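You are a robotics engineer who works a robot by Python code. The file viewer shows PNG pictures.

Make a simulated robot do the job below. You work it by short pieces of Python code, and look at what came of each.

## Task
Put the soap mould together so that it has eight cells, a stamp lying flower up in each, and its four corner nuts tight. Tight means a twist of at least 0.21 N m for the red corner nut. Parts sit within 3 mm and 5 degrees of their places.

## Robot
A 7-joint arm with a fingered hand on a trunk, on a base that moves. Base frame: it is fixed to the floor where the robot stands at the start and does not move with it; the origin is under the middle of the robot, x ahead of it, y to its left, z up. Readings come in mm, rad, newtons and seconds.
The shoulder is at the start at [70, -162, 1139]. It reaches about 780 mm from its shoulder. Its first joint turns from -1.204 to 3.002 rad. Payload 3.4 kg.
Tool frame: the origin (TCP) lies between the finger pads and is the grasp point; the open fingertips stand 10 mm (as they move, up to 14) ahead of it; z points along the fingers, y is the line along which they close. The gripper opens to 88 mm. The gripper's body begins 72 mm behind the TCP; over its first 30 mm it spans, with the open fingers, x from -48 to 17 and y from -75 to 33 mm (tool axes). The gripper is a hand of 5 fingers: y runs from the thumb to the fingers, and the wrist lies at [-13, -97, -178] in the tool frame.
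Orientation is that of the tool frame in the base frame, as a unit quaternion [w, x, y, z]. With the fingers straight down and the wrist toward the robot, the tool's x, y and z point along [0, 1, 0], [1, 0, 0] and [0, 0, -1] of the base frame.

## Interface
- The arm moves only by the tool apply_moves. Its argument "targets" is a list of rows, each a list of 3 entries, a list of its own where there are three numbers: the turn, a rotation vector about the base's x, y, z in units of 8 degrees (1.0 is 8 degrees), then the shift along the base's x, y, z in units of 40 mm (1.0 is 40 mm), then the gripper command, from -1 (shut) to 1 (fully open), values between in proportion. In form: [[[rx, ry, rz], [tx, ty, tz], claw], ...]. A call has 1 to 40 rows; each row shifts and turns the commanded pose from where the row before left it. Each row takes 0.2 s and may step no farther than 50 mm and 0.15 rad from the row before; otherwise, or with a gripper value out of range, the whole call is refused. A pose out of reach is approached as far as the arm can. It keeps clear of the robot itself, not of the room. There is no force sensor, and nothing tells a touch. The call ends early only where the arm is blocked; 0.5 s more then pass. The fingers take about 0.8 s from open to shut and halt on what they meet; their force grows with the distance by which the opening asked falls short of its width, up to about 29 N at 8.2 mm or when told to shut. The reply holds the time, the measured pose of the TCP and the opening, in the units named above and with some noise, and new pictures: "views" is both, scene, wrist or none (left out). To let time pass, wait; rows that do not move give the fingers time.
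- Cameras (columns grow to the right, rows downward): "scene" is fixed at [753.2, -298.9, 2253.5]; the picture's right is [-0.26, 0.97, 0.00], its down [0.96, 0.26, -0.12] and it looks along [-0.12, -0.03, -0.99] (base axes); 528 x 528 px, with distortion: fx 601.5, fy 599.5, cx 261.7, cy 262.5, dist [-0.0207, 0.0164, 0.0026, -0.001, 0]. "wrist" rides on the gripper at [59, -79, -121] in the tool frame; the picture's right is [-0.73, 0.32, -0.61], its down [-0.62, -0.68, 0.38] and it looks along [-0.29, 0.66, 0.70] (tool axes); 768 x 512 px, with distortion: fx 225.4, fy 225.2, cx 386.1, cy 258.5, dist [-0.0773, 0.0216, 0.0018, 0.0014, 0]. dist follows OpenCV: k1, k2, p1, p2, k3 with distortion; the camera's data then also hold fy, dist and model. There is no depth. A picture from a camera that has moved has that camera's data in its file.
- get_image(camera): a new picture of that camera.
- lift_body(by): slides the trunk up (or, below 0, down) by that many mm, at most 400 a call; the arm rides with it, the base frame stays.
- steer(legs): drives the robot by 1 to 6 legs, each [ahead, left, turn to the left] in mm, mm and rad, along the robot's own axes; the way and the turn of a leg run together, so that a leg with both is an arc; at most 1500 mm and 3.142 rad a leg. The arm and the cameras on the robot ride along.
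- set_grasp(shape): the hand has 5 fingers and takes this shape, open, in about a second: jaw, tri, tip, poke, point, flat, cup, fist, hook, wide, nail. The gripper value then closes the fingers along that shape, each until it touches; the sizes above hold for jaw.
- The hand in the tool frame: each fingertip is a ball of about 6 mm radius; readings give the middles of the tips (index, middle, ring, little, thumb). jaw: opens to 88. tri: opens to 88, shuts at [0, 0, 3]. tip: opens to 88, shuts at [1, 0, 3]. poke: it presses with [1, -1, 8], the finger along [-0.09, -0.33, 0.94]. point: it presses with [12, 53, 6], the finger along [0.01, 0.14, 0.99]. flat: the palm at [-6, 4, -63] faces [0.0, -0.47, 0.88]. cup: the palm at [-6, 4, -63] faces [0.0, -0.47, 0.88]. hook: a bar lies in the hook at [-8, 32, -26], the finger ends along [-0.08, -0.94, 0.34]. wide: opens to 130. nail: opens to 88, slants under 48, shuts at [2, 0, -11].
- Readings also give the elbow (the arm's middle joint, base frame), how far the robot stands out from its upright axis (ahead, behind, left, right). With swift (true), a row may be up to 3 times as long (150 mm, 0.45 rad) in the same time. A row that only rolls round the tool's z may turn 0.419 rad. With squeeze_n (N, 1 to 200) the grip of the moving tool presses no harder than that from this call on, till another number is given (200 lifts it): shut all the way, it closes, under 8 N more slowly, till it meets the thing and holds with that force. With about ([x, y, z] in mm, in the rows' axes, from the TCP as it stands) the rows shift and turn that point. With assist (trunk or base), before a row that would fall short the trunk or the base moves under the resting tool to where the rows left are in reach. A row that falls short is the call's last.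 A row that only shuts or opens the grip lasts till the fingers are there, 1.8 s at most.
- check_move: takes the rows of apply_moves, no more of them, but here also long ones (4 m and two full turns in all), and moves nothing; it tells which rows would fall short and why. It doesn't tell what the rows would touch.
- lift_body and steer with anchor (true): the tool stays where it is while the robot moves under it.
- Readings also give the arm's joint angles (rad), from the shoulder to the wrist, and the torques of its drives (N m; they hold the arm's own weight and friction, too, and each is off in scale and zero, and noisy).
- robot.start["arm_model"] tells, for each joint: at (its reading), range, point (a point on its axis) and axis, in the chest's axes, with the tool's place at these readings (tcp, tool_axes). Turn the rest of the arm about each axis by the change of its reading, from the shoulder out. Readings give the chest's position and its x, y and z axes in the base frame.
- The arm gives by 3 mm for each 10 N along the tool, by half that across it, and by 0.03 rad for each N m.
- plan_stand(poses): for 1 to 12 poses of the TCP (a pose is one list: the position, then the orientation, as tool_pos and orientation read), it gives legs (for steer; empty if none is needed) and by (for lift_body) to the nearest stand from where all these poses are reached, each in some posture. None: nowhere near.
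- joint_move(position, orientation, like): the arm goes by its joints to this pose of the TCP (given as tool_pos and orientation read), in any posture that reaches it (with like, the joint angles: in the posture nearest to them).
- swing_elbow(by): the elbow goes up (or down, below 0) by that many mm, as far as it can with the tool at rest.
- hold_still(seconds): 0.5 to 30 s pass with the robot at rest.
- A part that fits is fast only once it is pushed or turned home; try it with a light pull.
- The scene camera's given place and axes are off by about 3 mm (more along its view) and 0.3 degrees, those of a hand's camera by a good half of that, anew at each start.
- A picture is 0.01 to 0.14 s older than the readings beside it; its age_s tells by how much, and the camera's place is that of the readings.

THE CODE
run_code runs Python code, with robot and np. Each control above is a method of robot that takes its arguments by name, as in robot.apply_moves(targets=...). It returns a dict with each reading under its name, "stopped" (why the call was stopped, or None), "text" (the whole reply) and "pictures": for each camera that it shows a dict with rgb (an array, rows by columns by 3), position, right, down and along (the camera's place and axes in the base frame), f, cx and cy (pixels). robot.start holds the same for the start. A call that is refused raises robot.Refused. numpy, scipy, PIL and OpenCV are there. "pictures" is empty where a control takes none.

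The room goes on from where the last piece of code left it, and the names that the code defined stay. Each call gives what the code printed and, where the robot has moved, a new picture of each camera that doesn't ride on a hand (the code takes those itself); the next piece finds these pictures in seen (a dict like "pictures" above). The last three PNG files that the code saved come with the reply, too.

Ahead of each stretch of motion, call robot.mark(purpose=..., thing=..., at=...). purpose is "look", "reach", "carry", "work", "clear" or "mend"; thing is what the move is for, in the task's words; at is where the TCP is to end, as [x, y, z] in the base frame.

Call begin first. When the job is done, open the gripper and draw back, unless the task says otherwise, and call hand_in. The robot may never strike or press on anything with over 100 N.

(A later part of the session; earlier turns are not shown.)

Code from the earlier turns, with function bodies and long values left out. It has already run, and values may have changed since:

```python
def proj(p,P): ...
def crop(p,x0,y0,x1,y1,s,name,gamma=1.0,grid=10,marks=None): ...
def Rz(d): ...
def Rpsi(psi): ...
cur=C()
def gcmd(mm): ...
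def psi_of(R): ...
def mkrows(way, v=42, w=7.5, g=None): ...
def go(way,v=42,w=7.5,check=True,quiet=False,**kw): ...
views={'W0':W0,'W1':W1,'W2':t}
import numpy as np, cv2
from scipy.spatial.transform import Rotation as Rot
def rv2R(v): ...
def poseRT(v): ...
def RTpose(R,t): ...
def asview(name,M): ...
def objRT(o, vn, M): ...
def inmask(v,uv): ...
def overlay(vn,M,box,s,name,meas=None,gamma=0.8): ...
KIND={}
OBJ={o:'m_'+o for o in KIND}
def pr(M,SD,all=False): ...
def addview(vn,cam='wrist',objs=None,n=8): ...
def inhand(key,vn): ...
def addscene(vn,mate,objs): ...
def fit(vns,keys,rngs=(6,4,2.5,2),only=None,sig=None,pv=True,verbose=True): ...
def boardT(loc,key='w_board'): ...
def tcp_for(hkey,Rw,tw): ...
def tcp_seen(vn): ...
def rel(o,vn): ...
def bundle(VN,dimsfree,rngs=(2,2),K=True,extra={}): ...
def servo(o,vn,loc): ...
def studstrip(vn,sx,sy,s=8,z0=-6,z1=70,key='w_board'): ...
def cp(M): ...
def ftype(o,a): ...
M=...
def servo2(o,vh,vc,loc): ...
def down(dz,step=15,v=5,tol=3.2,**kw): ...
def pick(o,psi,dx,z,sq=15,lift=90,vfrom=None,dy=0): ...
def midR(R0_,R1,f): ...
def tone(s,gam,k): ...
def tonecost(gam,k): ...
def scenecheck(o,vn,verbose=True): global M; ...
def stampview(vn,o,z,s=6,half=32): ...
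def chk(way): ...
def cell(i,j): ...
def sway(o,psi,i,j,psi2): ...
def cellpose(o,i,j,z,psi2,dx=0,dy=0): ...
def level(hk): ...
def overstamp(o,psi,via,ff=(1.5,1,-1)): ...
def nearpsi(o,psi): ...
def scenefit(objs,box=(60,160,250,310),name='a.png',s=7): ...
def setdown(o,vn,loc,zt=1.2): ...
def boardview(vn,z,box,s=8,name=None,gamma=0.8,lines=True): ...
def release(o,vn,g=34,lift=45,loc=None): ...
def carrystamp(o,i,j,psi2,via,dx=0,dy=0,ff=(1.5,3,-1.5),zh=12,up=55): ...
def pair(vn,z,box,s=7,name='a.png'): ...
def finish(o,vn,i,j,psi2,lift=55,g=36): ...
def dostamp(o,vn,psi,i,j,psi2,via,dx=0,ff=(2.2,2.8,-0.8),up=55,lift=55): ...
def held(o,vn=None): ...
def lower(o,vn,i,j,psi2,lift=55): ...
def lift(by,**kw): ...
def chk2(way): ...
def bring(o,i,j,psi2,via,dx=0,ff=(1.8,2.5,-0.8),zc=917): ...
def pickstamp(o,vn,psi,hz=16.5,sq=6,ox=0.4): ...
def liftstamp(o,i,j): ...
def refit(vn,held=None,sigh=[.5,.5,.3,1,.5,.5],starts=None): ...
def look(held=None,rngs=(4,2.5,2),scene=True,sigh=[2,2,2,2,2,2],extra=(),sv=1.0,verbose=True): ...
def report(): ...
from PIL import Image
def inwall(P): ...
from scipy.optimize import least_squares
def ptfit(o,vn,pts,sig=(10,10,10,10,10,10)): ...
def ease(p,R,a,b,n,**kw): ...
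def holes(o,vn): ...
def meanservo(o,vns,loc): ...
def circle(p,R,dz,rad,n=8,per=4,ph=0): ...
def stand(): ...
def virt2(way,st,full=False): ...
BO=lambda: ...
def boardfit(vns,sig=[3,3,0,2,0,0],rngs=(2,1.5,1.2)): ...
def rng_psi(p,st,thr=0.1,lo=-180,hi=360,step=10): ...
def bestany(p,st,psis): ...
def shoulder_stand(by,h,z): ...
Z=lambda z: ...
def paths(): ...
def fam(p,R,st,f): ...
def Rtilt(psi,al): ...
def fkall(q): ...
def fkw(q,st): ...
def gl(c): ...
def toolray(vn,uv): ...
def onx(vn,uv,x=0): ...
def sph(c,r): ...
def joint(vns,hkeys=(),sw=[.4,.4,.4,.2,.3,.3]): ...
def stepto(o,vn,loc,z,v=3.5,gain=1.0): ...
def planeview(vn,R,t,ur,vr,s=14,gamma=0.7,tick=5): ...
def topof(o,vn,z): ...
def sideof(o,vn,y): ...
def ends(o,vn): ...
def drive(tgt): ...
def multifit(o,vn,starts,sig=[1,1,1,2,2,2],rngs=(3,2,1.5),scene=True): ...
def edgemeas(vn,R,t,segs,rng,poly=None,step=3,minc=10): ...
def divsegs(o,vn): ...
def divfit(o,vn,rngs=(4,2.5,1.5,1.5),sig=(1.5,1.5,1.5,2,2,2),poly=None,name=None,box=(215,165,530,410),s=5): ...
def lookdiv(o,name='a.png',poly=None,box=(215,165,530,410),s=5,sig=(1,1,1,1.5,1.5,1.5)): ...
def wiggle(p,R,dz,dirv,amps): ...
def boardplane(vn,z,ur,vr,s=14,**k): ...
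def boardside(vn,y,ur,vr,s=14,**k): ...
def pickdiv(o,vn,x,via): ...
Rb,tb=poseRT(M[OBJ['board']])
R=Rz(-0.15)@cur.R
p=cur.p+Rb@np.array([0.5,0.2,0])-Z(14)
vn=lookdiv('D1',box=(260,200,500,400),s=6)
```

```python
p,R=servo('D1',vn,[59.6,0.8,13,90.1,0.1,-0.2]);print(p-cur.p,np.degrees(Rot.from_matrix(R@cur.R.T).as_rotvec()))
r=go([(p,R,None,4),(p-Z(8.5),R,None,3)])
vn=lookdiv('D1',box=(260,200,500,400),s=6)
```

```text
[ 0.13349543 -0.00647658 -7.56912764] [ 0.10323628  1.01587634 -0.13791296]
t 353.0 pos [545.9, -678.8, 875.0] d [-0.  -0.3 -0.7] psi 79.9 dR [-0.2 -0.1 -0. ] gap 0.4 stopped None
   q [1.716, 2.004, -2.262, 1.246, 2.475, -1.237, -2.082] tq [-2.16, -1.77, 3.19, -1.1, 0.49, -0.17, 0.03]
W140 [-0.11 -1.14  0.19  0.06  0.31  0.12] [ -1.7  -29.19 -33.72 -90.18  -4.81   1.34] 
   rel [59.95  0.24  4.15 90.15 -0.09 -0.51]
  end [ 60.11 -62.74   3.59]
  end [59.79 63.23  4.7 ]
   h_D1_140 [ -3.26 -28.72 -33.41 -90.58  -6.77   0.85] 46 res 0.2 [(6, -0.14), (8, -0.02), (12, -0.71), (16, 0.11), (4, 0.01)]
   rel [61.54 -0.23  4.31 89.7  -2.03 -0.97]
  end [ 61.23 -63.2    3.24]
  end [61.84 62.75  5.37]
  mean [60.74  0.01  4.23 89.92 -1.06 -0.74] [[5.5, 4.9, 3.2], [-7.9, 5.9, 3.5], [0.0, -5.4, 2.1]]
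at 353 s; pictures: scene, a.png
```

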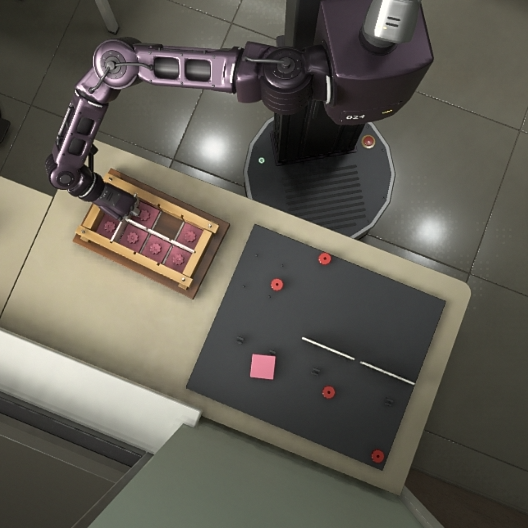

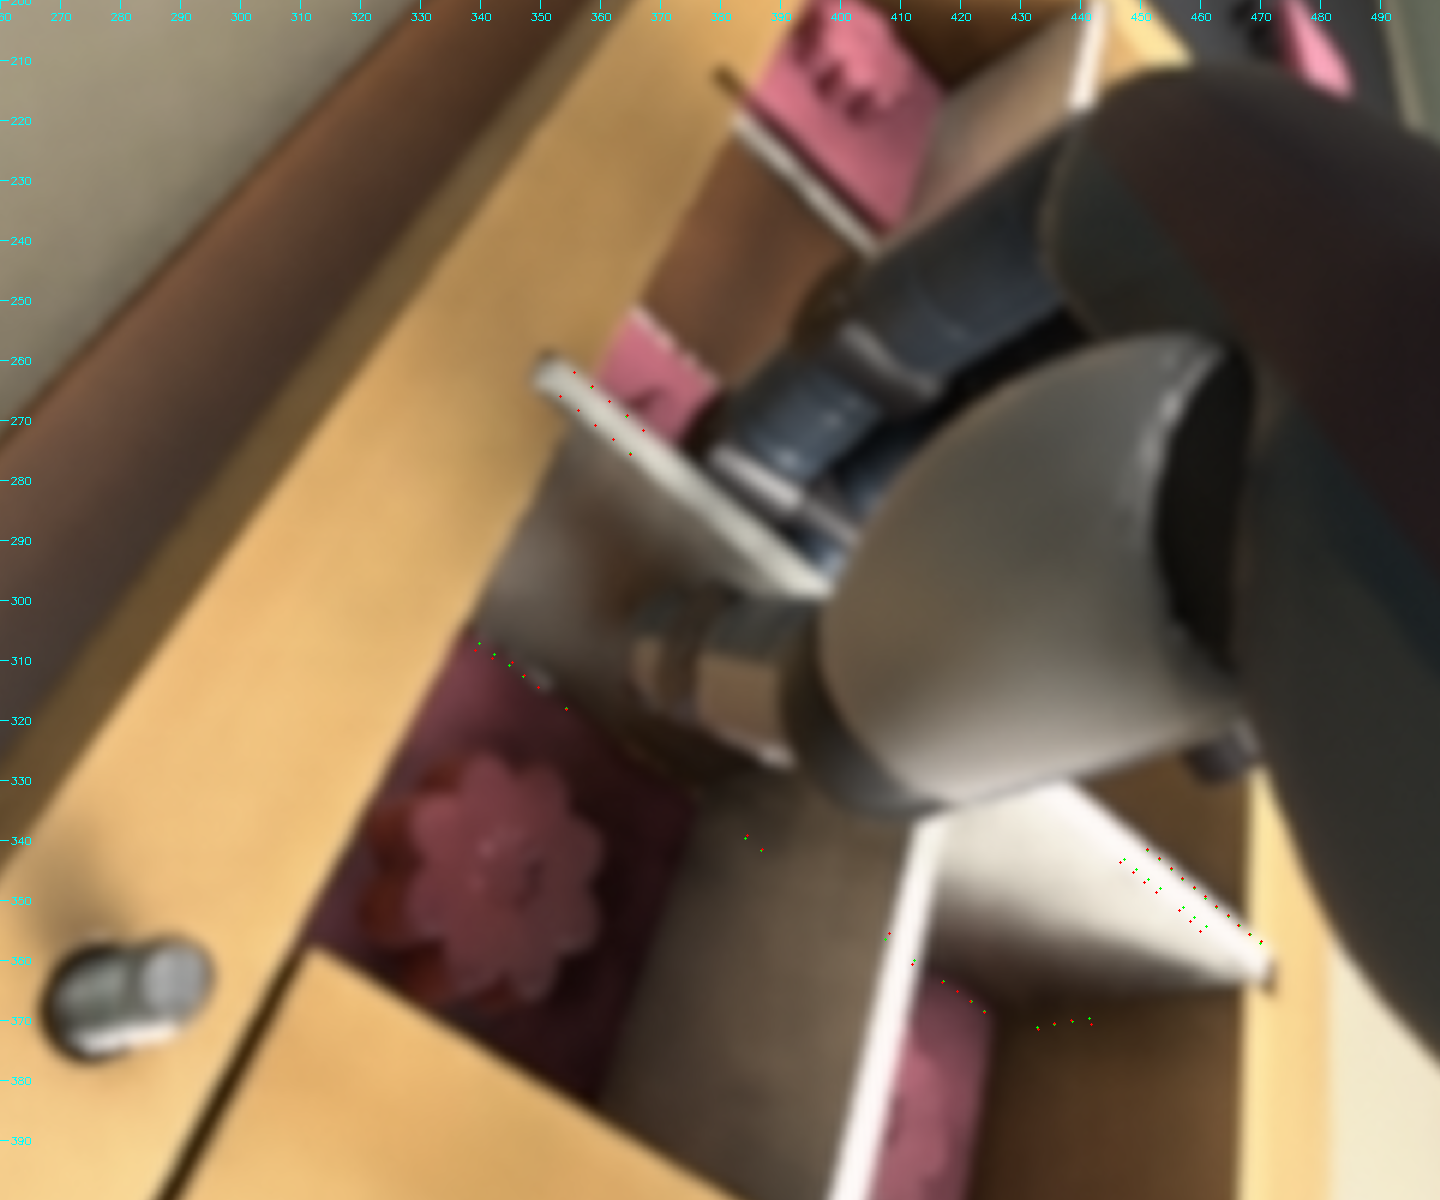

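```python
robot.mark(purpose='work',thing='short divider',at=[float(v) for v in cur.p-Z(2.5)])
r=go([(cur.p-Z(2.8),cur.R,None,3)])
v1=look('D1',rngs=(3,2,1.5),sigh=[.5,.5,1,.5,.5,.5],scene=False)
robot.mark(purpose='clear',thing='short divider',at=[float(v) for v in cur.p+Z(60)])
ease(cur.p+Z(2),cur.R,0,22,4)
r=go([(cur.p+Z(20),cur.R,None,10),(cur.p+[3,12,62],cur.R,gcmd(30),25)])
M['b_D1']=np.array([59.9,0.25,4.0,90,0,0.]);OBJ['D1']='b_D1'
vn=look(None,extra=[('D1',[1,1,1,1,1,1])],scene=False)
overlay(vn,M,(260,200,500,400),6,'a.png',1)
```

```text
t 353.5 pos [547.5, -679.2, 874.5] d [ 1.6 -0.7  1.6] psi 79.7 dR [-0.2 -0.  -0.1] gap 0.5 stopped None
   q [1.726, 1.998, -2.276, 1.236, 2.48, -1.237, -2.089] tq [-2.27, -1.64, 2.27, -1.6, 0.16, 0.04, -0.05]
W141 {'W141': (562, 0.14)} {'W141': 32} [497, 500]
   h_D1_141 [ -2.49 -28.95 -33.53 -90.84  -5.76   1.47] [0.43 0.5  0.63 0.34 0.46 0.4 ]
   v_W141 [ 0.34 -0.28  2.45  0.07  0.29  0.14] [0.05 0.05 0.09 0.04 0.04 0.03]
   rel [60.28  0.6   2.52 89.44 -1.02 -0.39]
t 355.4 pos [547.0, -679.2, 874.9] d [ 1.1 -0.7  0. ] psi 79.7 dR [-0.2 -0.  -0.1] gap 23.7 stopped None
   q [1.721, 2.002, -2.267, 1.243, 2.477, -1.237, -2.086] tq [-2.76, -1.15, 3.79, -1.02, 0.47, -0.07, 0.05]
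t 356.6 pos [549.3, -666.5, 937.8] d [0.4 0.  0.9] psi 79.7 dR [-0.4  0.1 -0.1] gap 29.3 stopped None
   q [1.56, 2.082, -1.948, 1.419, 2.395, -1.299, -1.895] tq [-2.21, 0.28, 3.94, -1.3, 0.63, -0.11, -0.03]
W142 {'W142': (554, 0.37)} {'W142': 0} [412, 413]
   v_W142 [ 1.56 -2.12  0.03  0.16  0.14 -0.09] [0.12 0.11 0.15 0.05 0.06 0.04]
   b_D1 [60.28  0.25  3.98 90.16  0.51 -0.07] [0.68 1.   0.93 0.46 0.82 0.9 ]
at 357 s; pictures: scene, a.png
```

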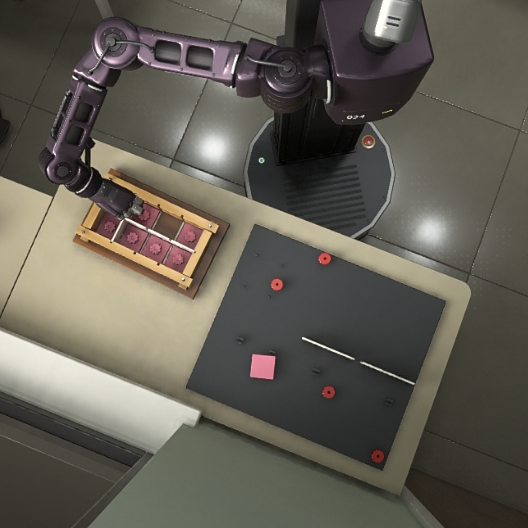

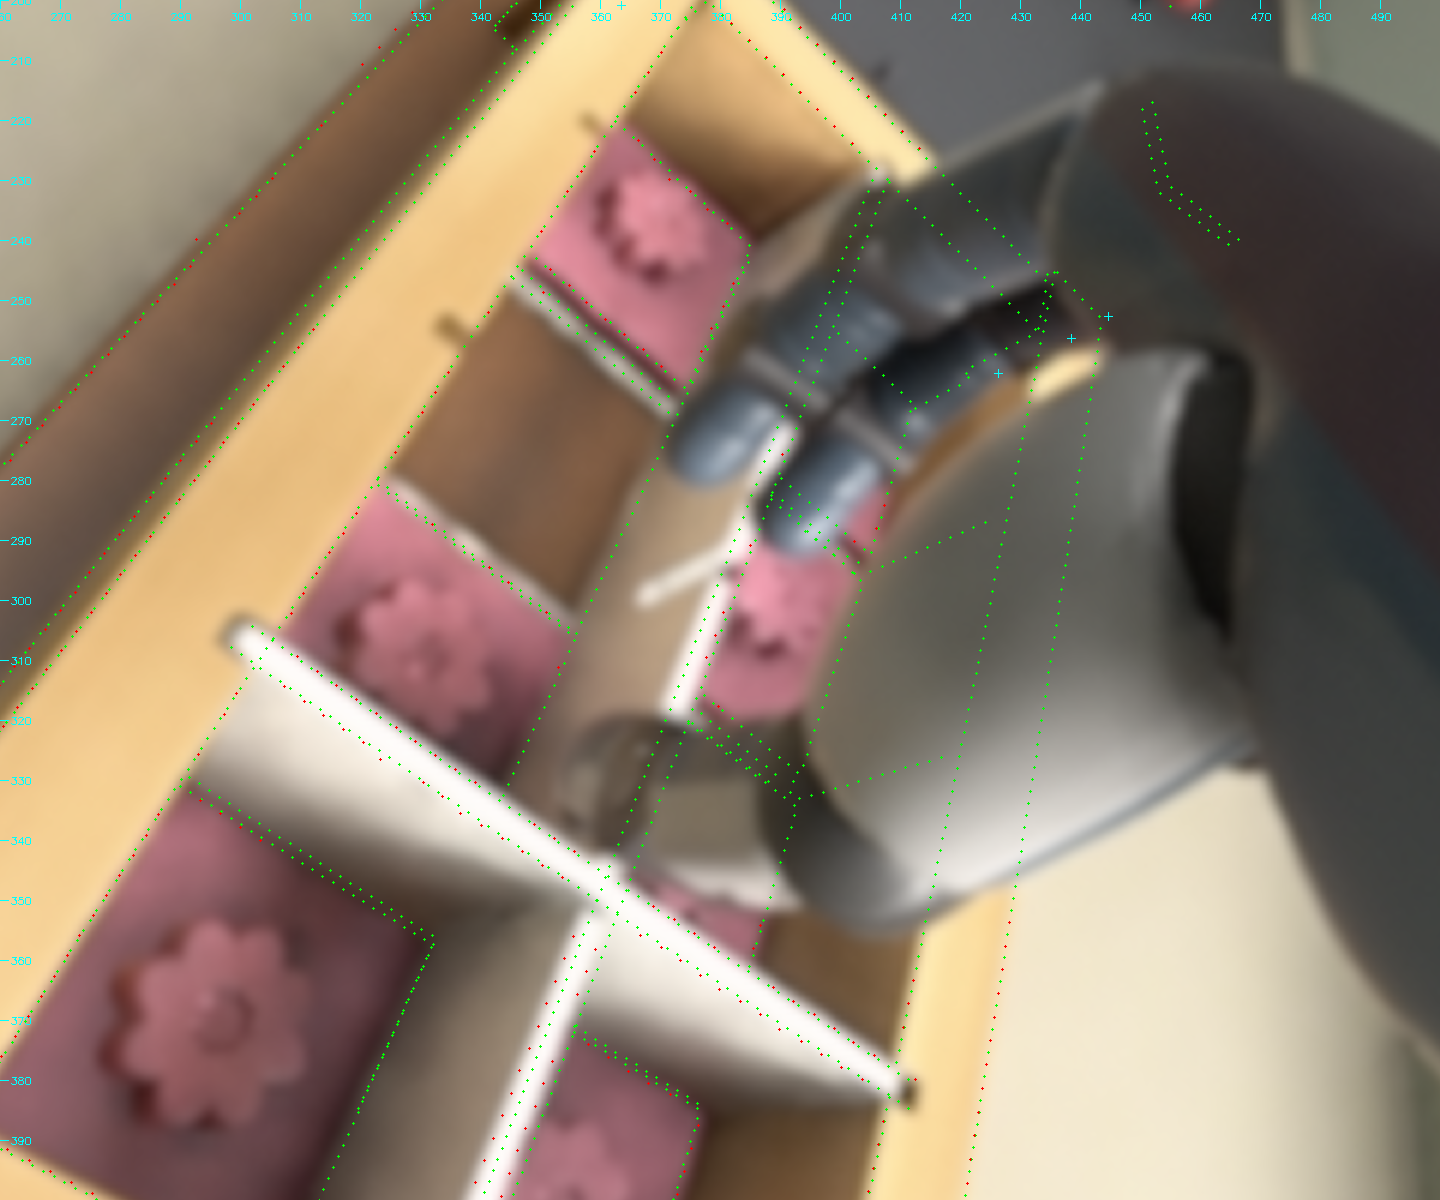

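```python
print(OBJ);print(M['w_S7'],M['D_zm']);print(KIND)
sc=robot.get_image(camera='scene')['pictures']['scene']
crop(sc,220,320,340,410,10,'a.png',0.7)
print(stand())
for nm,(p,R) in dict(pick=(np.array([822,-297,843.]),Rtilt(9,-45)),pre=(np.array([822,-320,880.]),Rtilt(9,-45)),up=(np.array([822,-320,880.]),Rtilt(20,-20)),mid=(np.array([820,-370,885.]),Rtilt(35,20)),end=(np.array([820,-400,866.]),Rtilt(50,62)),lay=(np.array([800,-385,840.]),Rtilt(50,0))).items():
    m,q=fam(p,R,stand(),'R');print(nm,round(m,2),None if q is None else q.round(2))
```

```text
{'A': 'b_A', 'B': 'b_B', 'L1': 'b_L1', 'L2': 'b_L2', 'D1': 'b_D1', 'D2': 'm_D2', 'D3': 'm_D3', 'LD': 'b_LD', 'S1': 'b_S1', 'S2': 'b_S2', 'S3': 'b_S3', 'S4': 'b_S4', 'S5': 'b_S5', 'S6': 'b_S6', 'S7': 'w_S7', 'S8': 'b_S8', 'N1': 'm_N1', 'N2': 'm_N2', 'N3': 'm_N3', 'N4': 'm_N4', 'board': 'w_board2'}
[ 821.93122625 -287.66251616  842.6          99.03933934  180.            0.        ] [828.32362909]
{'A': 'short', 'B': 'short', 'L1': 'long', 'L2': 'long', 'D1': 'div', 'D2': 'div', 'D3': 'div', 'LD': 'ldiv', 'S1': 'stamp', 'S2': 'stamp', 'S3': 'stamp', 'S4': 'stamp', 'S5': 'stamp', 'S6': 'stamp', 'S7': 'stamp', 'S8': 'stamp', 'N1': 'nut', 'N2': 'nut', 'N3': 'nut', 'N4': 'nut', 'mat': 'mat', 'board': 'board'}
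(170.7, -266.1, np.float64(25.43932610380855), 1213.4)
pick 0.81 [ 0.62  0.93 -0.88  1.1   2.05 -0.45 -0.05]
pre 0.84 [ 0.62  1.04 -0.86  1.21  2.02 -0.48  0.04]
up 0.94 [ 1.13  1.09 -1.53  1.32  1.58 -0.47  0.36]
mid 0.7 [ 1.37  1.13 -1.85  1.6   0.68 -0.71  0.73]
end 0.41 [ 0.81  1.1  -1.47  1.68 -0.3  -1.01  0.7 ]
lay 0.92 [ 1.06  1.15 -1.55  1.27  1.88 -0.49 -0.58]
at 357 s; pictures: a.png
```

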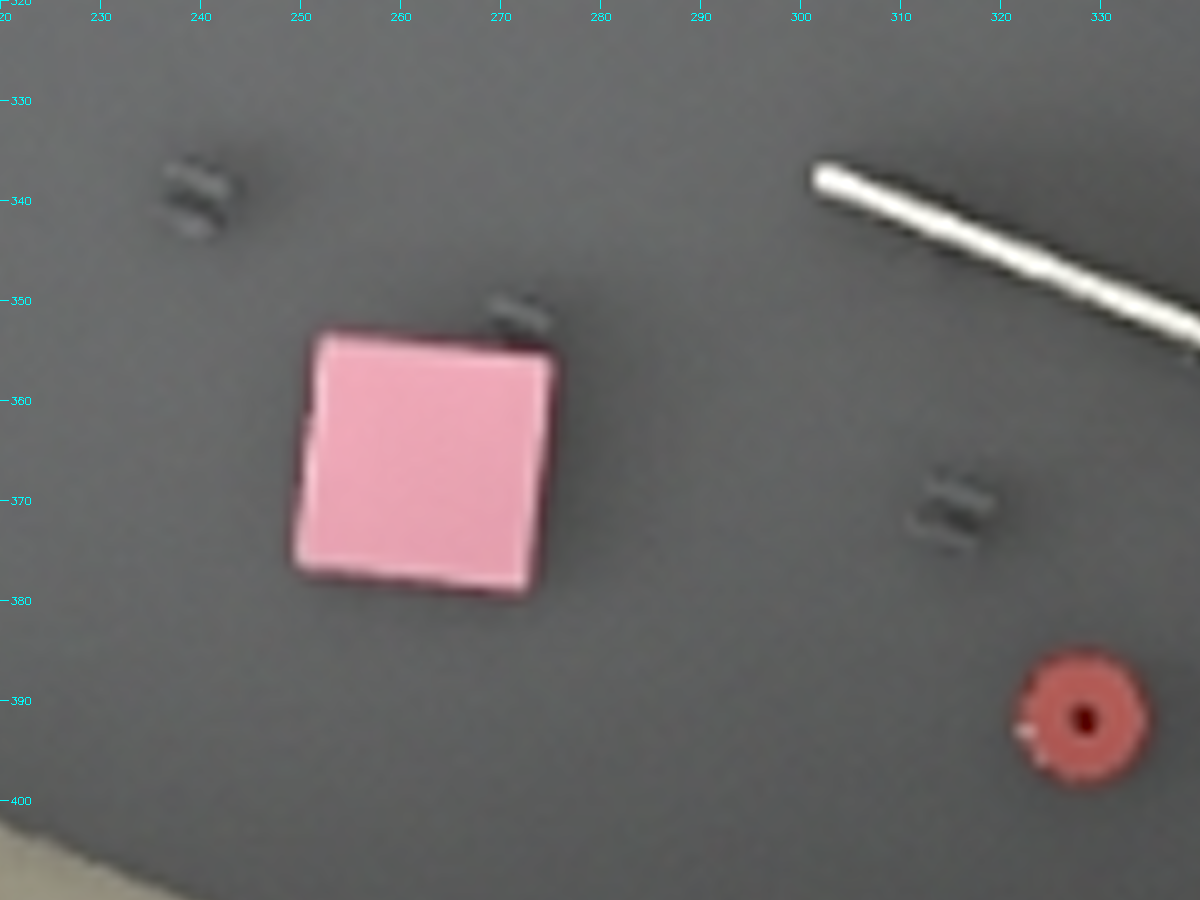

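```python
Rp=Rtilt(9,-45);xh=Rpsi(9)[:,0];PP=np.array([821.9,-287.7,839.7])-8*xh
pre=PP-Rp[:,2]*3.3+Z(22)-xh*8
way=[((640,-560,975),Rtilt(58,-10),gcmd(75)),((770,-400,945),Rtilt(24,-32),gcmd(64)),(pre+[-6,-14,28],Rp,gcmd(62)),(pre,Rp,None,18)]
rows=mkrows(way,40)[0];print(len(rows),robot.check_move(targets=rows)['text'][:300])
robot.mark(purpose='mend',thing='stamp lying flower down',at=[float(v) for v in PP])
r=robot.set_grasp(shape='tip');cur.r=r;cur.g=1.0
r=go(way,v=40);print(r['fingertips'])
vn=look(None,extra=[('S7',[3,3,1,3,2,2])],scene=False)
overlay(vn,M,(260,200,500,400),6,'a.png',1)
Image.fromarray(views[vn]['rgb'].astype(np.uint8)).save('b.png')
```

```text
15 every row is in reach
fingertips at the last pose, as now bent (base frame): [[844.0, -296.0, 867.0], [847.0, -307.0, 856.0], [827.0, -355.0, 882.0], [828.0, -366.0, 879.0], [804.0, -308.0, 862.0]]
t 361.8 pos [826.6, -306.7, 862.4] d [ 1.8 -0.9 -1.6] psi 8.9 dR [-0.1  0.  -0.1] gap 65.6 stopped None
   q [0.871, 1.044, -1.307, 1.15, 2.449, -0.347, -0.216] tq [9.52, 7.49, 3.99, 0.07, 0.21, 0.37, 0.03]
[[0.3, 36.3, 3.4], [-6.7, -3.3, -40.3], [-21.3, -5.8, -46.8], [-29.8, -7.0, -52.1], [-0.4, -37.9, 3.4]]
W143 {'W143': (128, 0.23)} {'W143': 0} [99]
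   v_W143 [-0.41 -1.39 -0.79 -0.03 -0.17 -0.08] [0.22 0.58 0.51 0.12 0.13 0.05]
   w_S7 [ 822.79 -287.53  842.63   98.93  180.06   -0.03] [0.74 2.97 0.99 1.56 1.99 1.86]
at 362 s; pictures: scene, a.png, b.png
```

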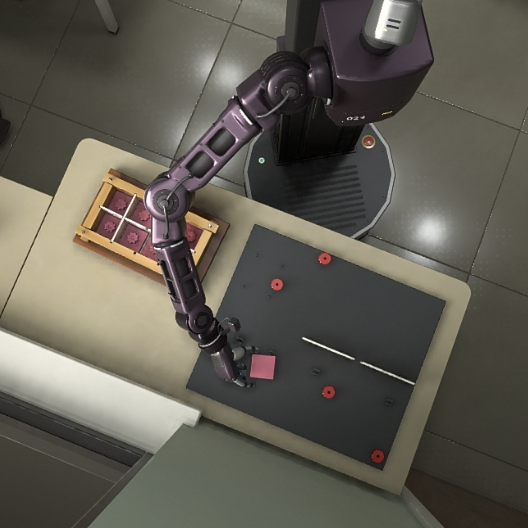

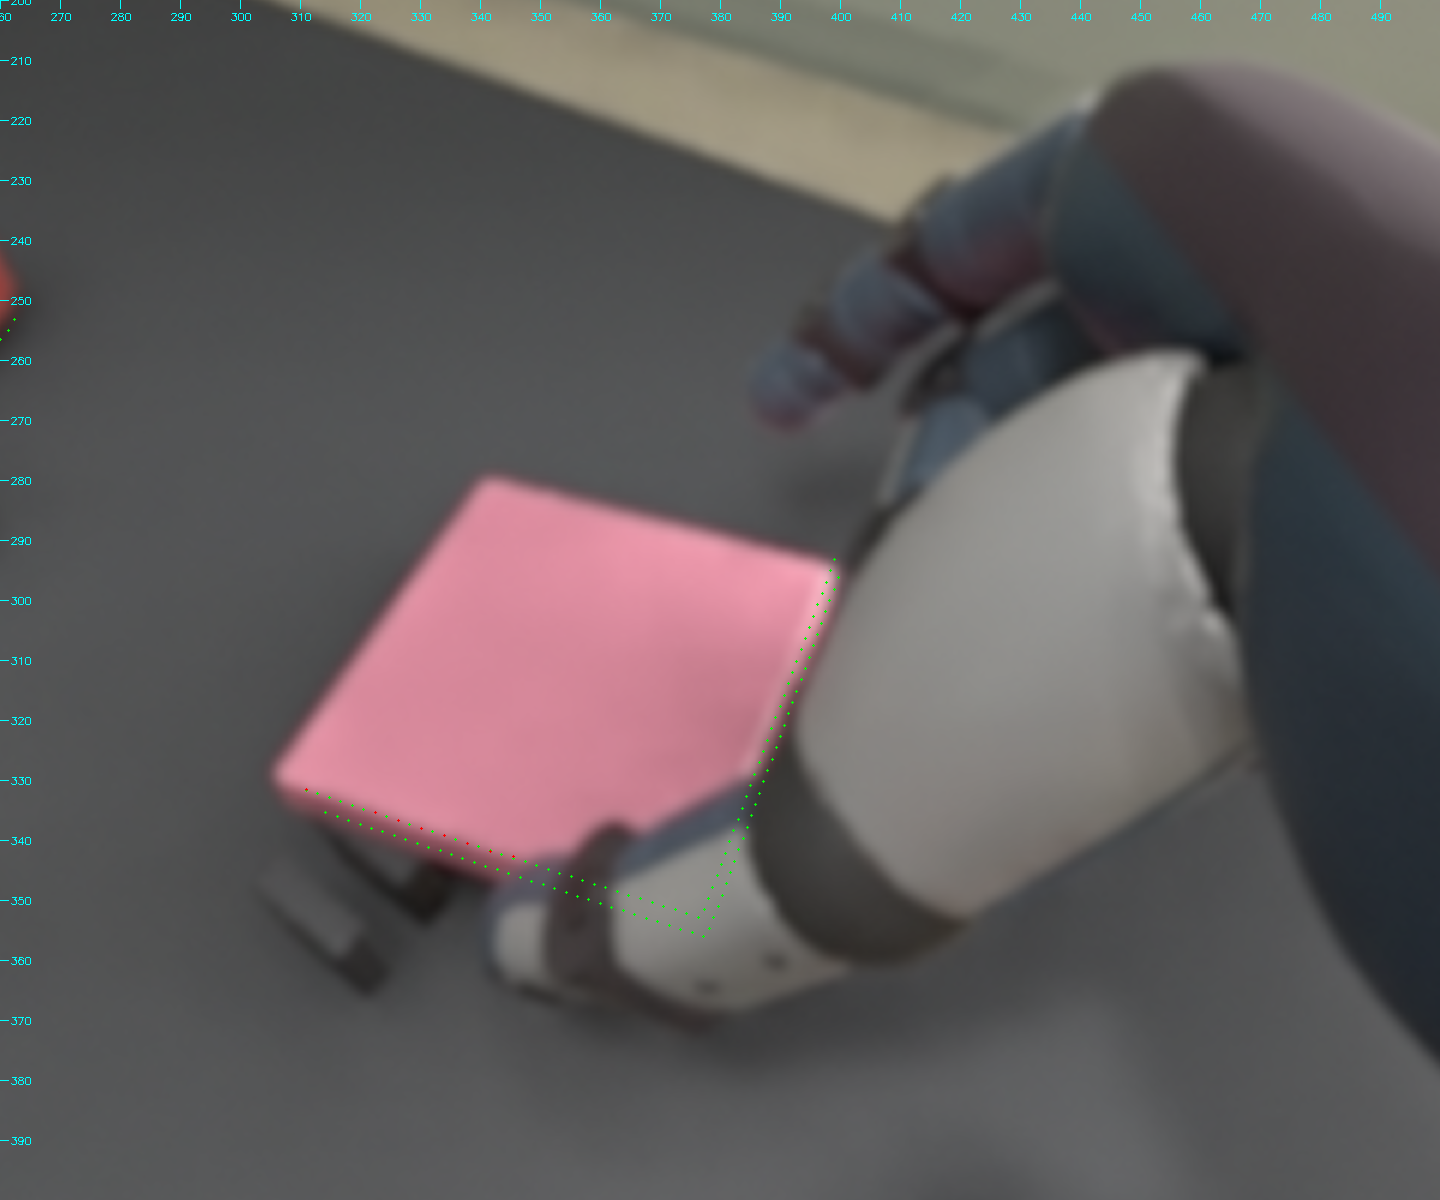

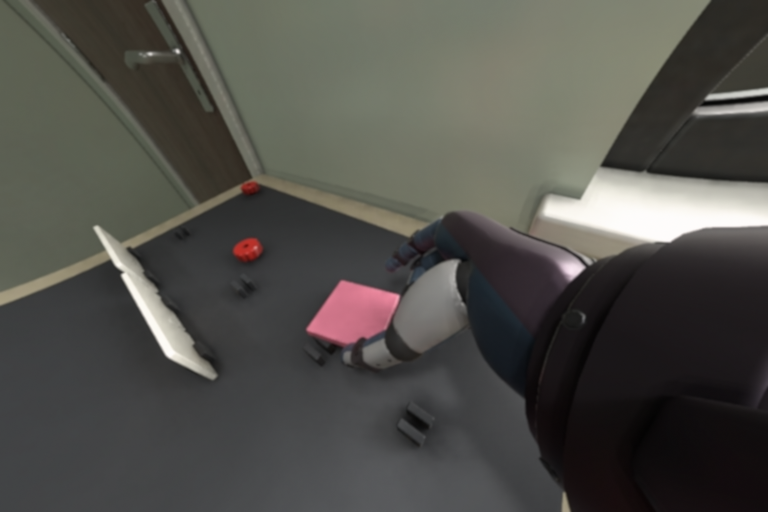

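```python
print({k:v for k,v in M.items() if k.startswith('D_')})
print(tcp_seen(vn),cur.p)
crop(views[vn],295,265,410,365,12,'a.png',1.0,5)
```

```text
{'D_t': array([19.68452709]), 'D_h': array([47.23497477]), 'D_lap': array([23.32791863]), 'D_Ls': array([171.45633391]), 'D_Ll': array([291.65849716]), 'D_sx': array([256.21630031]), 'D_sy': array([135.76902657]), 'D_pitch': array([60.02195337]), 'D_Ld': array([125.97128988]), 'D_LD': array([244.15653448]), 'D_td': array([3.79619365]), 'D_hd': array([44.63269079]), 'D_a': array([52.6]), 'D_ha': array([6.04501735]), 'D_rf': array([9.]), 'D_hf': array([14.3]), 'D_rn': array([13.00452118]), 'D_hn': array([14.3877248]), 'D_bx': array([319.12301236]), 'D_by': array([197.11163895]), 'D_bh': array([17.61745455]), 'D_hs': array([60.]), 'D_ds': array([6.]), 'D_mx': array([491.3804608]), 'D_my': array([421.48611562]), 'D_zm': array([828.32362909]), 'D_al': array([116.77195305]), 'D_as': array([56.58806875]), 'D_zl': array([2.80738892])}
(array([ 826.60085617, -306.81037472,  862.82199766]), array([[-0.11208429,  0.98766346, -0.10935269],
       [ 0.70009309,  0.15658404,  0.69667145],
       [ 0.70519981,  0.00152886, -0.70900697]])) [ 824.76798382 -305.80773716  864.03345238]
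at 362 s; pictures: a.png
```

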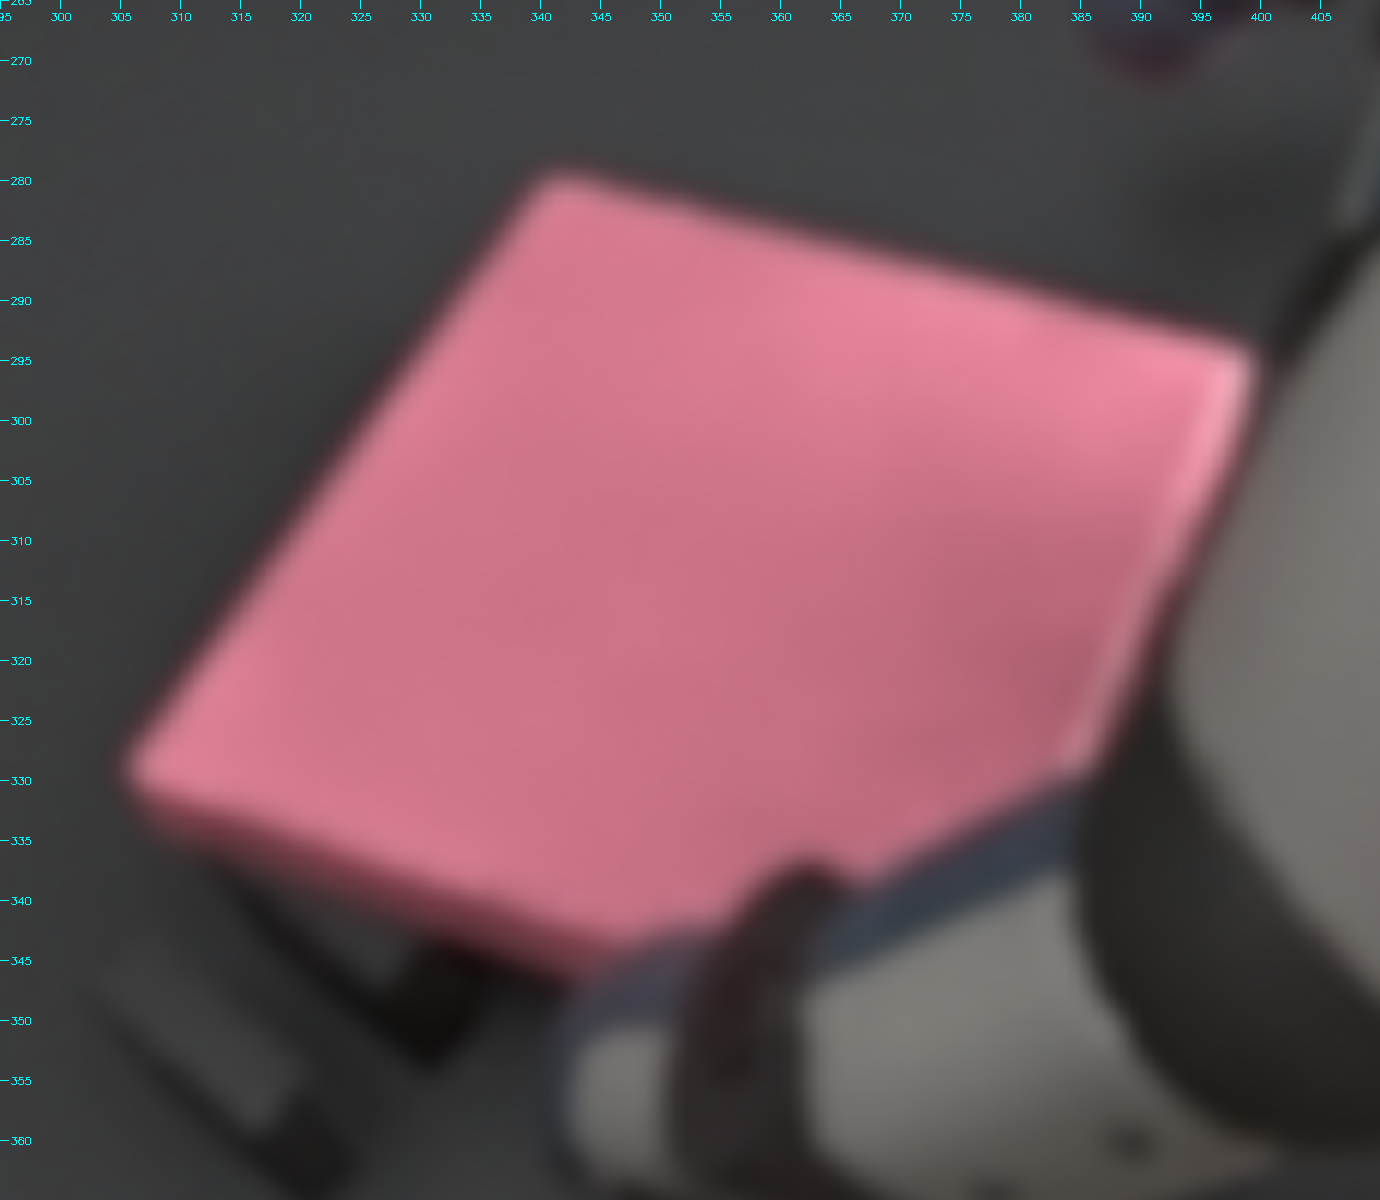

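```python
def platesegs(o,vn,ha=5.9):
    R,t=objRT(o,vn,M);c=R.T@(np.array(asview(vn,M)['position'])-t);a=26.3;S=[]
    zf=0 if c[2]<0 else ha;zo=ha-zf
    for ax in(0,1):
        for s in(-1,1):
            def seg(z):
                p=[0,0,z];q=[0,0,z];p[ax]=q[ax]=s*a;p[1-ax]=-a+3;q[1-ax]=a-3;return (tuple(p),tuple(q))
            if not(0<c[2]<ha): S.append(seg(zf))
            if c[ax]*s>a+12: S.append(seg(zo))
    return S
def platefit(o,vn,poly,rngs=(3,2,1.5,1.5),sig=(3,3,1,3,1,1),name='a.png',box=(280,240,440,400),s=8,segs=None):
    k=views[vn]['objs'][o];x0=M[k].copy();V=asview(vn,M);poly=np.array(poly,np.float32).reshape(-1,1,2)
    for rng in rngs:
        ms=edgemeas(vn,*objRT(o,vn,M),segs or platesegs(o,vn),rng,poly);P=np.array([m[0] for m in ms]);U=np.array([m[1] for m in ms]);N=np.array([m[2] for m in ms])
        def f(x):
            M[k][:]=x;R,t=objRT(o,vn,M);return np.r_[((proj(V,P@R.T+t)-U)*N).sum(1)/0.3,(x-x0)/np.array(sig)]
        so=least_squares(f,M[k].copy(),loss='cauchy',f_scale=max(1.3,rng/1.5));M[k][:]=so.x
    rr=so.fun[:-6]*.3;si=np.array([m[3] for m in ms])
    print('  ',k,M[k].round(2),len(ms),'res',np.median(np.abs(rr)).round(2),[(int(i),int((si==i).sum()),float(np.median(rr[si==i]).round(2))) for i in np.unique(si)])
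    R,t=objRT(o,vn,M);im=crop(views[vn],*box,s,None)
    for u_,col in((proj(V,P@R.T+t),(0,255,0)),(U,(0,0,255))):
        for q in u_: cv2.circle(im,(int(round((q[0]-box[0])*s)),int(round((q[1]-box[1])*s))),2,col,-1)
    ps,Rs=tcp_seen(vn)
    if 'tips' in views[vn]:
        for q in proj(V,views[vn]['tips']@Rs.T+ps): cv2.drawMarker(im,(int(round((q[0]-box[0])*s)),int(round((q[1]-box[1])*s))),(255,255,0),cv2.MARKER_CROSS,14,1)
    if name: Image.fromarray(im).save(name)
views[vn]['tips']=np.array(cur.r['fingertips'])[[0,4]]
platefit('S7',vn,[(340,345),(362,335),(385,328),(393,315),(403,292),(500,292),(500,420),(340,420)],sig=(3,3,3,3,1,1))
ps,Rs=tcp_seen(vn);print(ps,cur.r['tool_pos'],cur.p)
```

```text
w_S7 [ 821.08 -286.08  843.32   97.75  184.57   -0.09] 45 res 0.03 [(2, 17, -0.0), (3, 11, 0.03), (5, 17, -0.01)]
[ 826.60085617 -306.81037472  862.82199766] [826.6, -306.7, 862.4] [ 824.76798382 -305.80773716  864.03345238]
at 362 s; pictures: a.png
```

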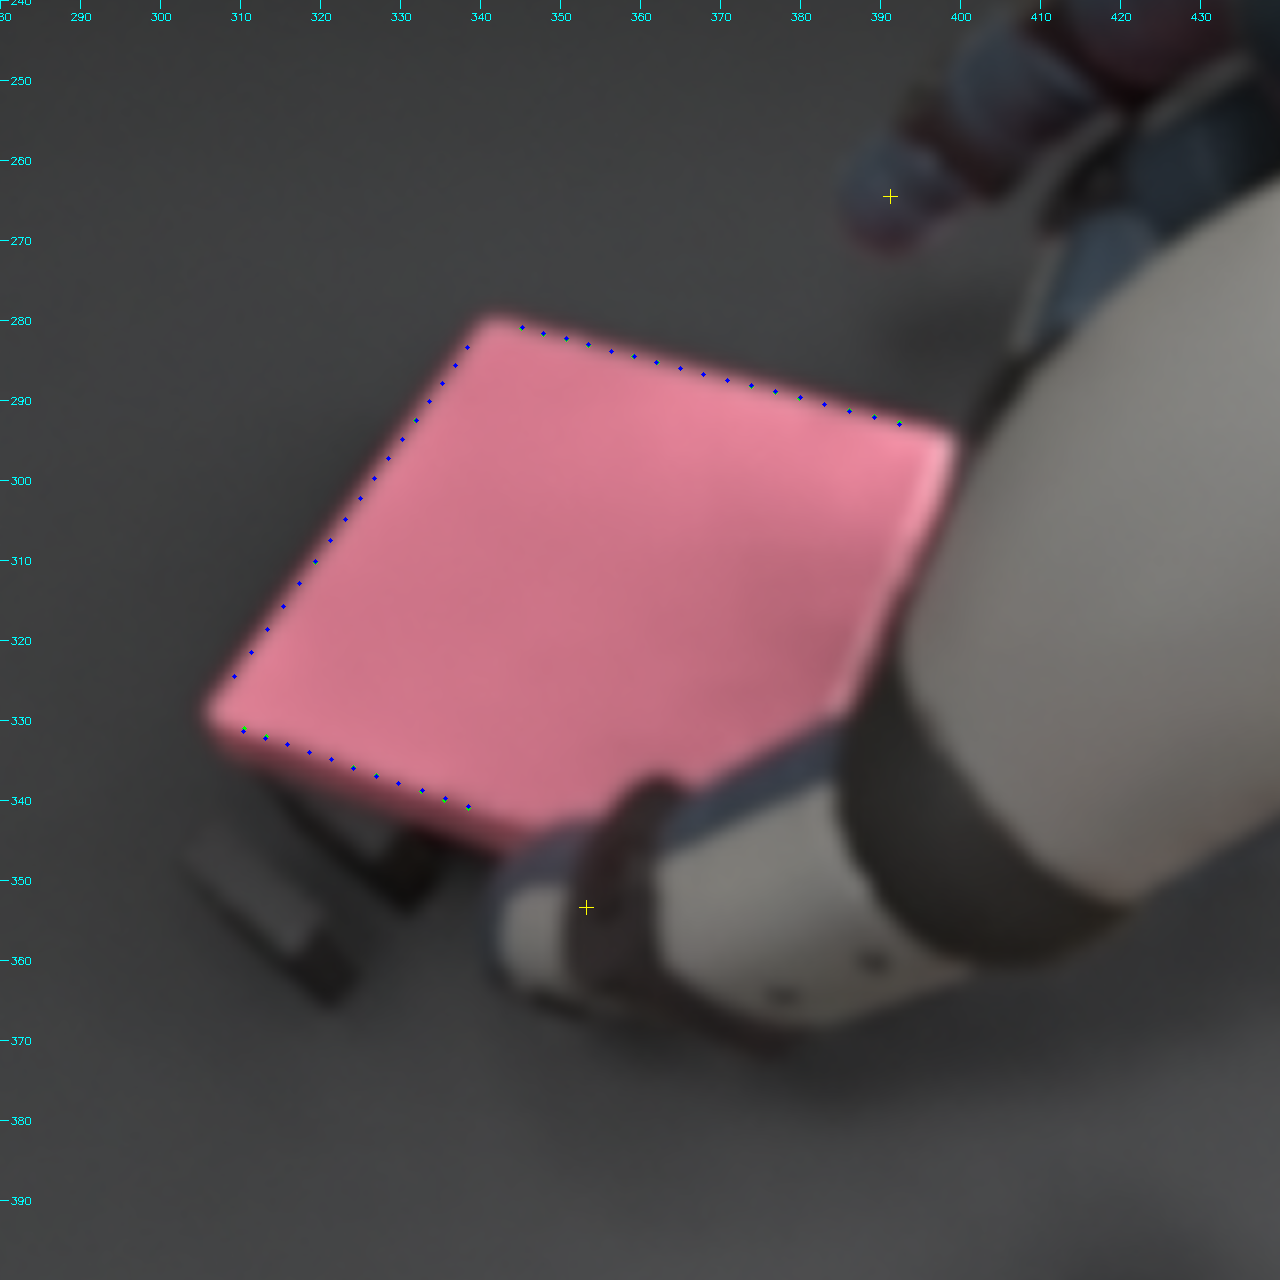

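```python
a_=26.3
segs=[((-a_+3,a_,0),(a_-3,a_,0)),((-a_+3,-a_,0),(a_-3,-a_,0)),((a_,-a_+3,0),(a_,a_-3,0)),((-a_,-a_+3,0),(-a_,a_-3,0))]
pol=[(345,347),(348,340),(362,333),(385,332),(396,320),(408,292),(500,292),(500,420),(345,420)]
platefit('S7',vn,pol,sig=(3,3,3,3,10,10),segs=segs)
R,t=objRT('S7',vn,M)
print((np.array([[x,y,2.9] for x in(-a_,a_) for y in(-a_,a_)])@R.T+t).round(1))
fl=np.array([[13*np.cos(x),13*np.sin(x),14.3] for x in np.linspace(0,6.28,40)])@R.T+t;print('flower low',fl[:,2].min())
addscene('S143',vn,dict(OBJ));Vs=asview('S143',M)
mk=proj(Vs,np.array([[x,y,0] for x in(-a_,a_) for y in(-a_,a_)])@R.T+t)
crop(views['S143'],235,340,290,395,16,'b.png',0.8,5,marks=mk)
```

```text
w_S7 [ 819.65 -289.51  847.5    70.9   181.87   45.52] 56 res 0.06 [(0, 17, 0.0), (1, 12, -0.03), (2, 17, 0.03), (3, 10, -0.08)]
[[ 797.6 -319.6  847.1]
 [ 849.1 -311.3  840.5]
 [ 789.5 -267.6  848.8]
 [ 841.  -259.4  842.1]]
flower low 831.6347316838707
at 362 s; pictures: a.png, b.png
```

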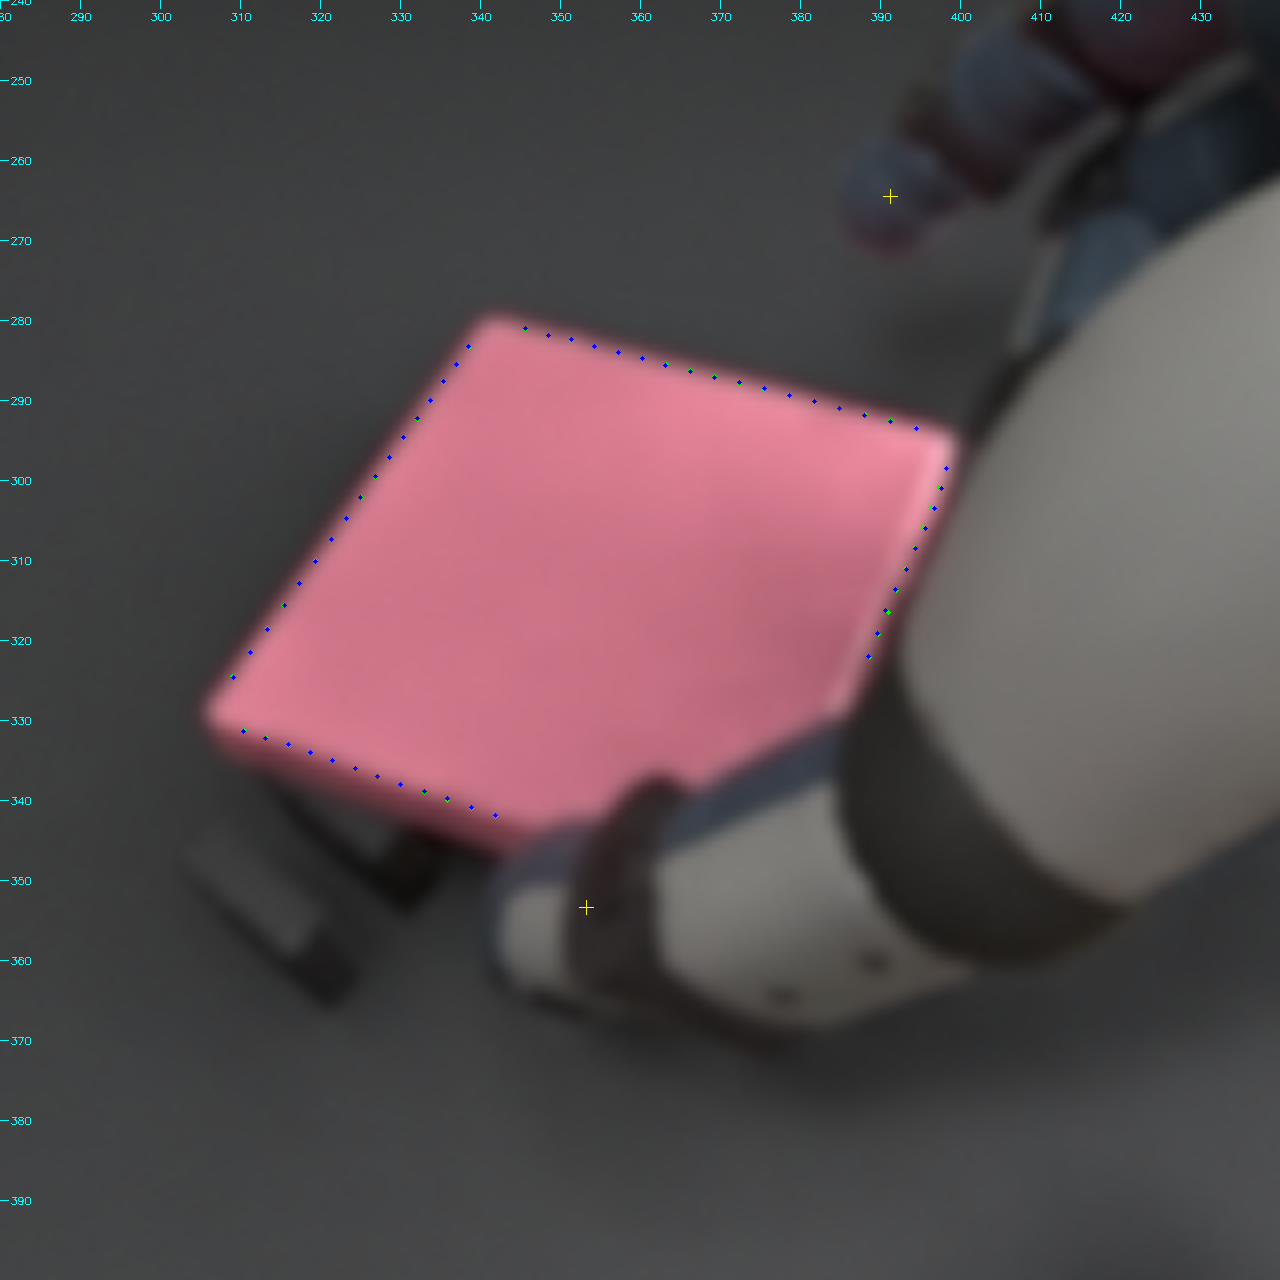

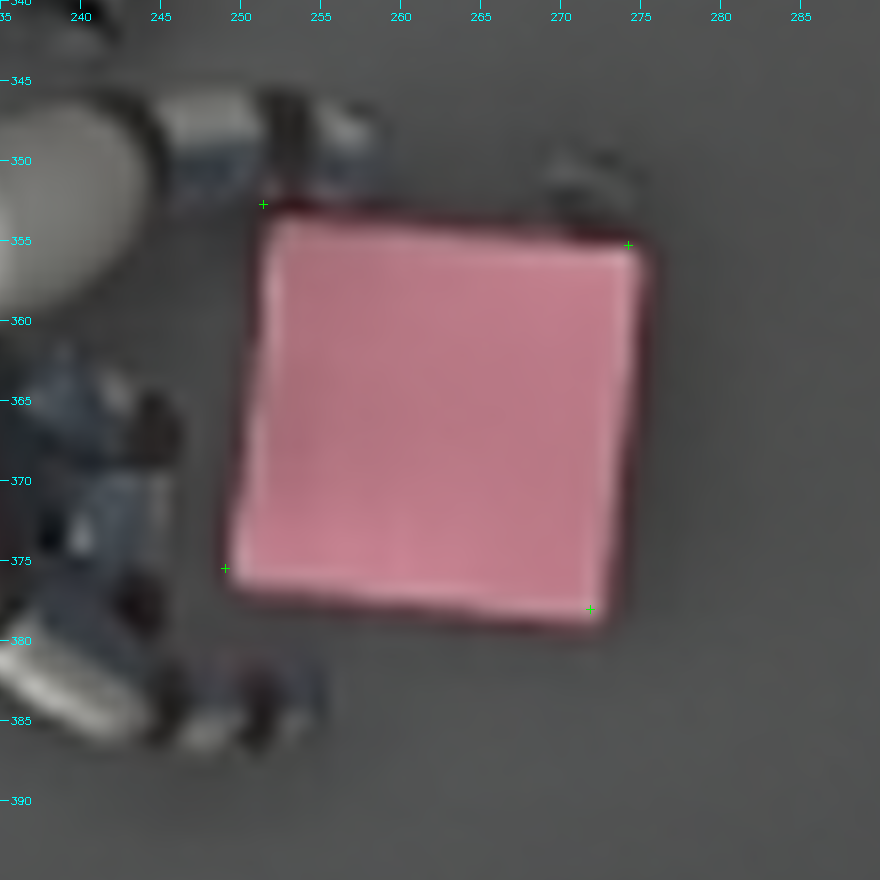

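```python
V=asview(vn,M);R_,t_=objRT('S7',vn,M)
ms=edgemeas(vn,R_,t_,segs,1.5,np.array(pol,np.float32).reshape(-1,1,2));P_=np.array([m[0] for m in ms]);U_=np.array([m[1] for m in ms]);N_=np.array([m[2] for m in ms]);si=np.array([m[3] for m in ms])
flo=np.array([[13*np.cos(x),13*np.sin(x),14.3] for x in np.linspace(0,6.28,40)])
def f(x):
    R=rv2R(np.radians(x[3:6]))@R_;t=t_+x[:3];P=P_.copy()
    for i,(ax,s) in enumerate([(1,1),(1,-1),(0,1),(0,-1)]): P[si==i,ax]+=s*(x[6]+x[7+i])
    return np.r_[((proj(V,P@R.T+t)-U_)*N_).sum(1)/0.2,((flo@R.T+t)[:,2].min()-828.3)/0.5,x[6]/0.4,x[7:]/0.3]
so=least_squares(f,np.zeros(11));x=so.x;print(x.round(2),np.abs(so.fun[:-6]).max()*.2)
RS7=rv2R(np.radians(x[3:6]))@R_;tS7=t_+x[:3]
print((np.array([[a,b,2.9] for a in(-a_,a_) for b in(-a_,a_)])@RS7.T+tS7).round(1));print(RS7.round(3),tS7)
```

```text
[ 1.43  1.77 -3.38 -0.26 -0.94 -0.39  0.47 -0.11 -0.11  0.24  0.24] 0.3885201060376601
[[ 798.8 -317.7  843.5]
 [ 850.5 -309.8  837.7]
 [ 791.  -265.7  844.8]
 [ 842.7 -257.8  839. ]]
[[-0.148  0.982 -0.113]
 [ 0.989  0.15   0.008]
 [ 0.025 -0.111 -0.994]] [ 821.08164644 -287.74102824  844.12308685]
at 362 s; pictures: none, as the robot has not moved
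```

```python
def pinchpose(Rs,ts,off=-8,lean=-45):
    xs,ys,zs=Rs.T   # zs points down (flower side)
    R0_=np.c_[xs,ys,zs]
    R=rv2R(np.cross(-zs,xs)*np.radians(lean))@R0_
    pp=ts+zs*2.9+xs*off
    return pp-R@np.array([0,-0.8,3.4]),R
pP,RP=pinchpose(RS7,tS7);print(pP,RP.round(3),np.linalg.det(RP))
ps,Rs=tcp_seen(vn);pc,Rc=views[vn]['cmd'];p=pP+pc-ps;R=RP@Rs.T@Rc
r=go([(p+Z(8)-RS7[:,0]*3,R,None,13),(p,R,None,8)])
M['w_S7'][:]=RTpose(RS7,tS7)
print(M['w_S7'],np.abs(poseRT(M['w_S7'])[0]-RS7).max())
vn=look(None,scene=False);views[vn]['tips']=np.array(cur.r['fingertips'])[[0,4]];print(views[vn]['tips'])
ps,Rs=tcp_seen(vn);print('tips in stamp frame',((views[vn]['tips']@Rs.T+ps-tS7)@RS7).round(2))
V=asview(vn,M);mk=list(proj(V,np.array([[x,y,z] for x in(-a_,a_) for y in(-a_,a_) for z in(0,)])@RS7.T+tS7))+list(proj(V,views[vn]['tips']@Rs.T+ps))
crop(views[vn],290,230,430,380,9,'a.png',0.8,5,marks=mk)
```

```text
[ 823.35285686 -297.90335188  843.28568334] [[-0.025  0.982 -0.185]
 [ 0.694  0.15   0.705]
 [ 0.72  -0.111 -0.685]] 1.0
t 363.1 pos [824.1, -298.0, 844.4] d [ 2.6 -1.1 -0.1] psi 8.7 dR [-0.1  0.2  0. ] gap 65.6 stopped None
   q [0.899, 0.976, -1.353, 1.04, 2.443, -0.436, -0.134] tq [10.01, 6.87, 3.79, -0.18, 0.26, 0.31, 0.01]
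[ 821.08164644 -287.74102824  844.12308685   73.6090567  -169.3615649   -37.53499396] 6.661338147750939e-16
W144 {'W144': (148, 0.34)} {'W144': 0} [115, 115]
   v_W144 [-0.26 -2.02 -0.23 -0.02 -0.19 -0.04] [0.14 0.53 0.33 0.09 0.12 0.04]
[[  0.3  36.3   3.4]
 [ -0.4 -37.9   3.4]]
tips in stamp frame [[ -9.2   36.3    2.04]
 [ -9.72 -37.9    2.53]]
at 363 s; pictures: scene, a.png
```

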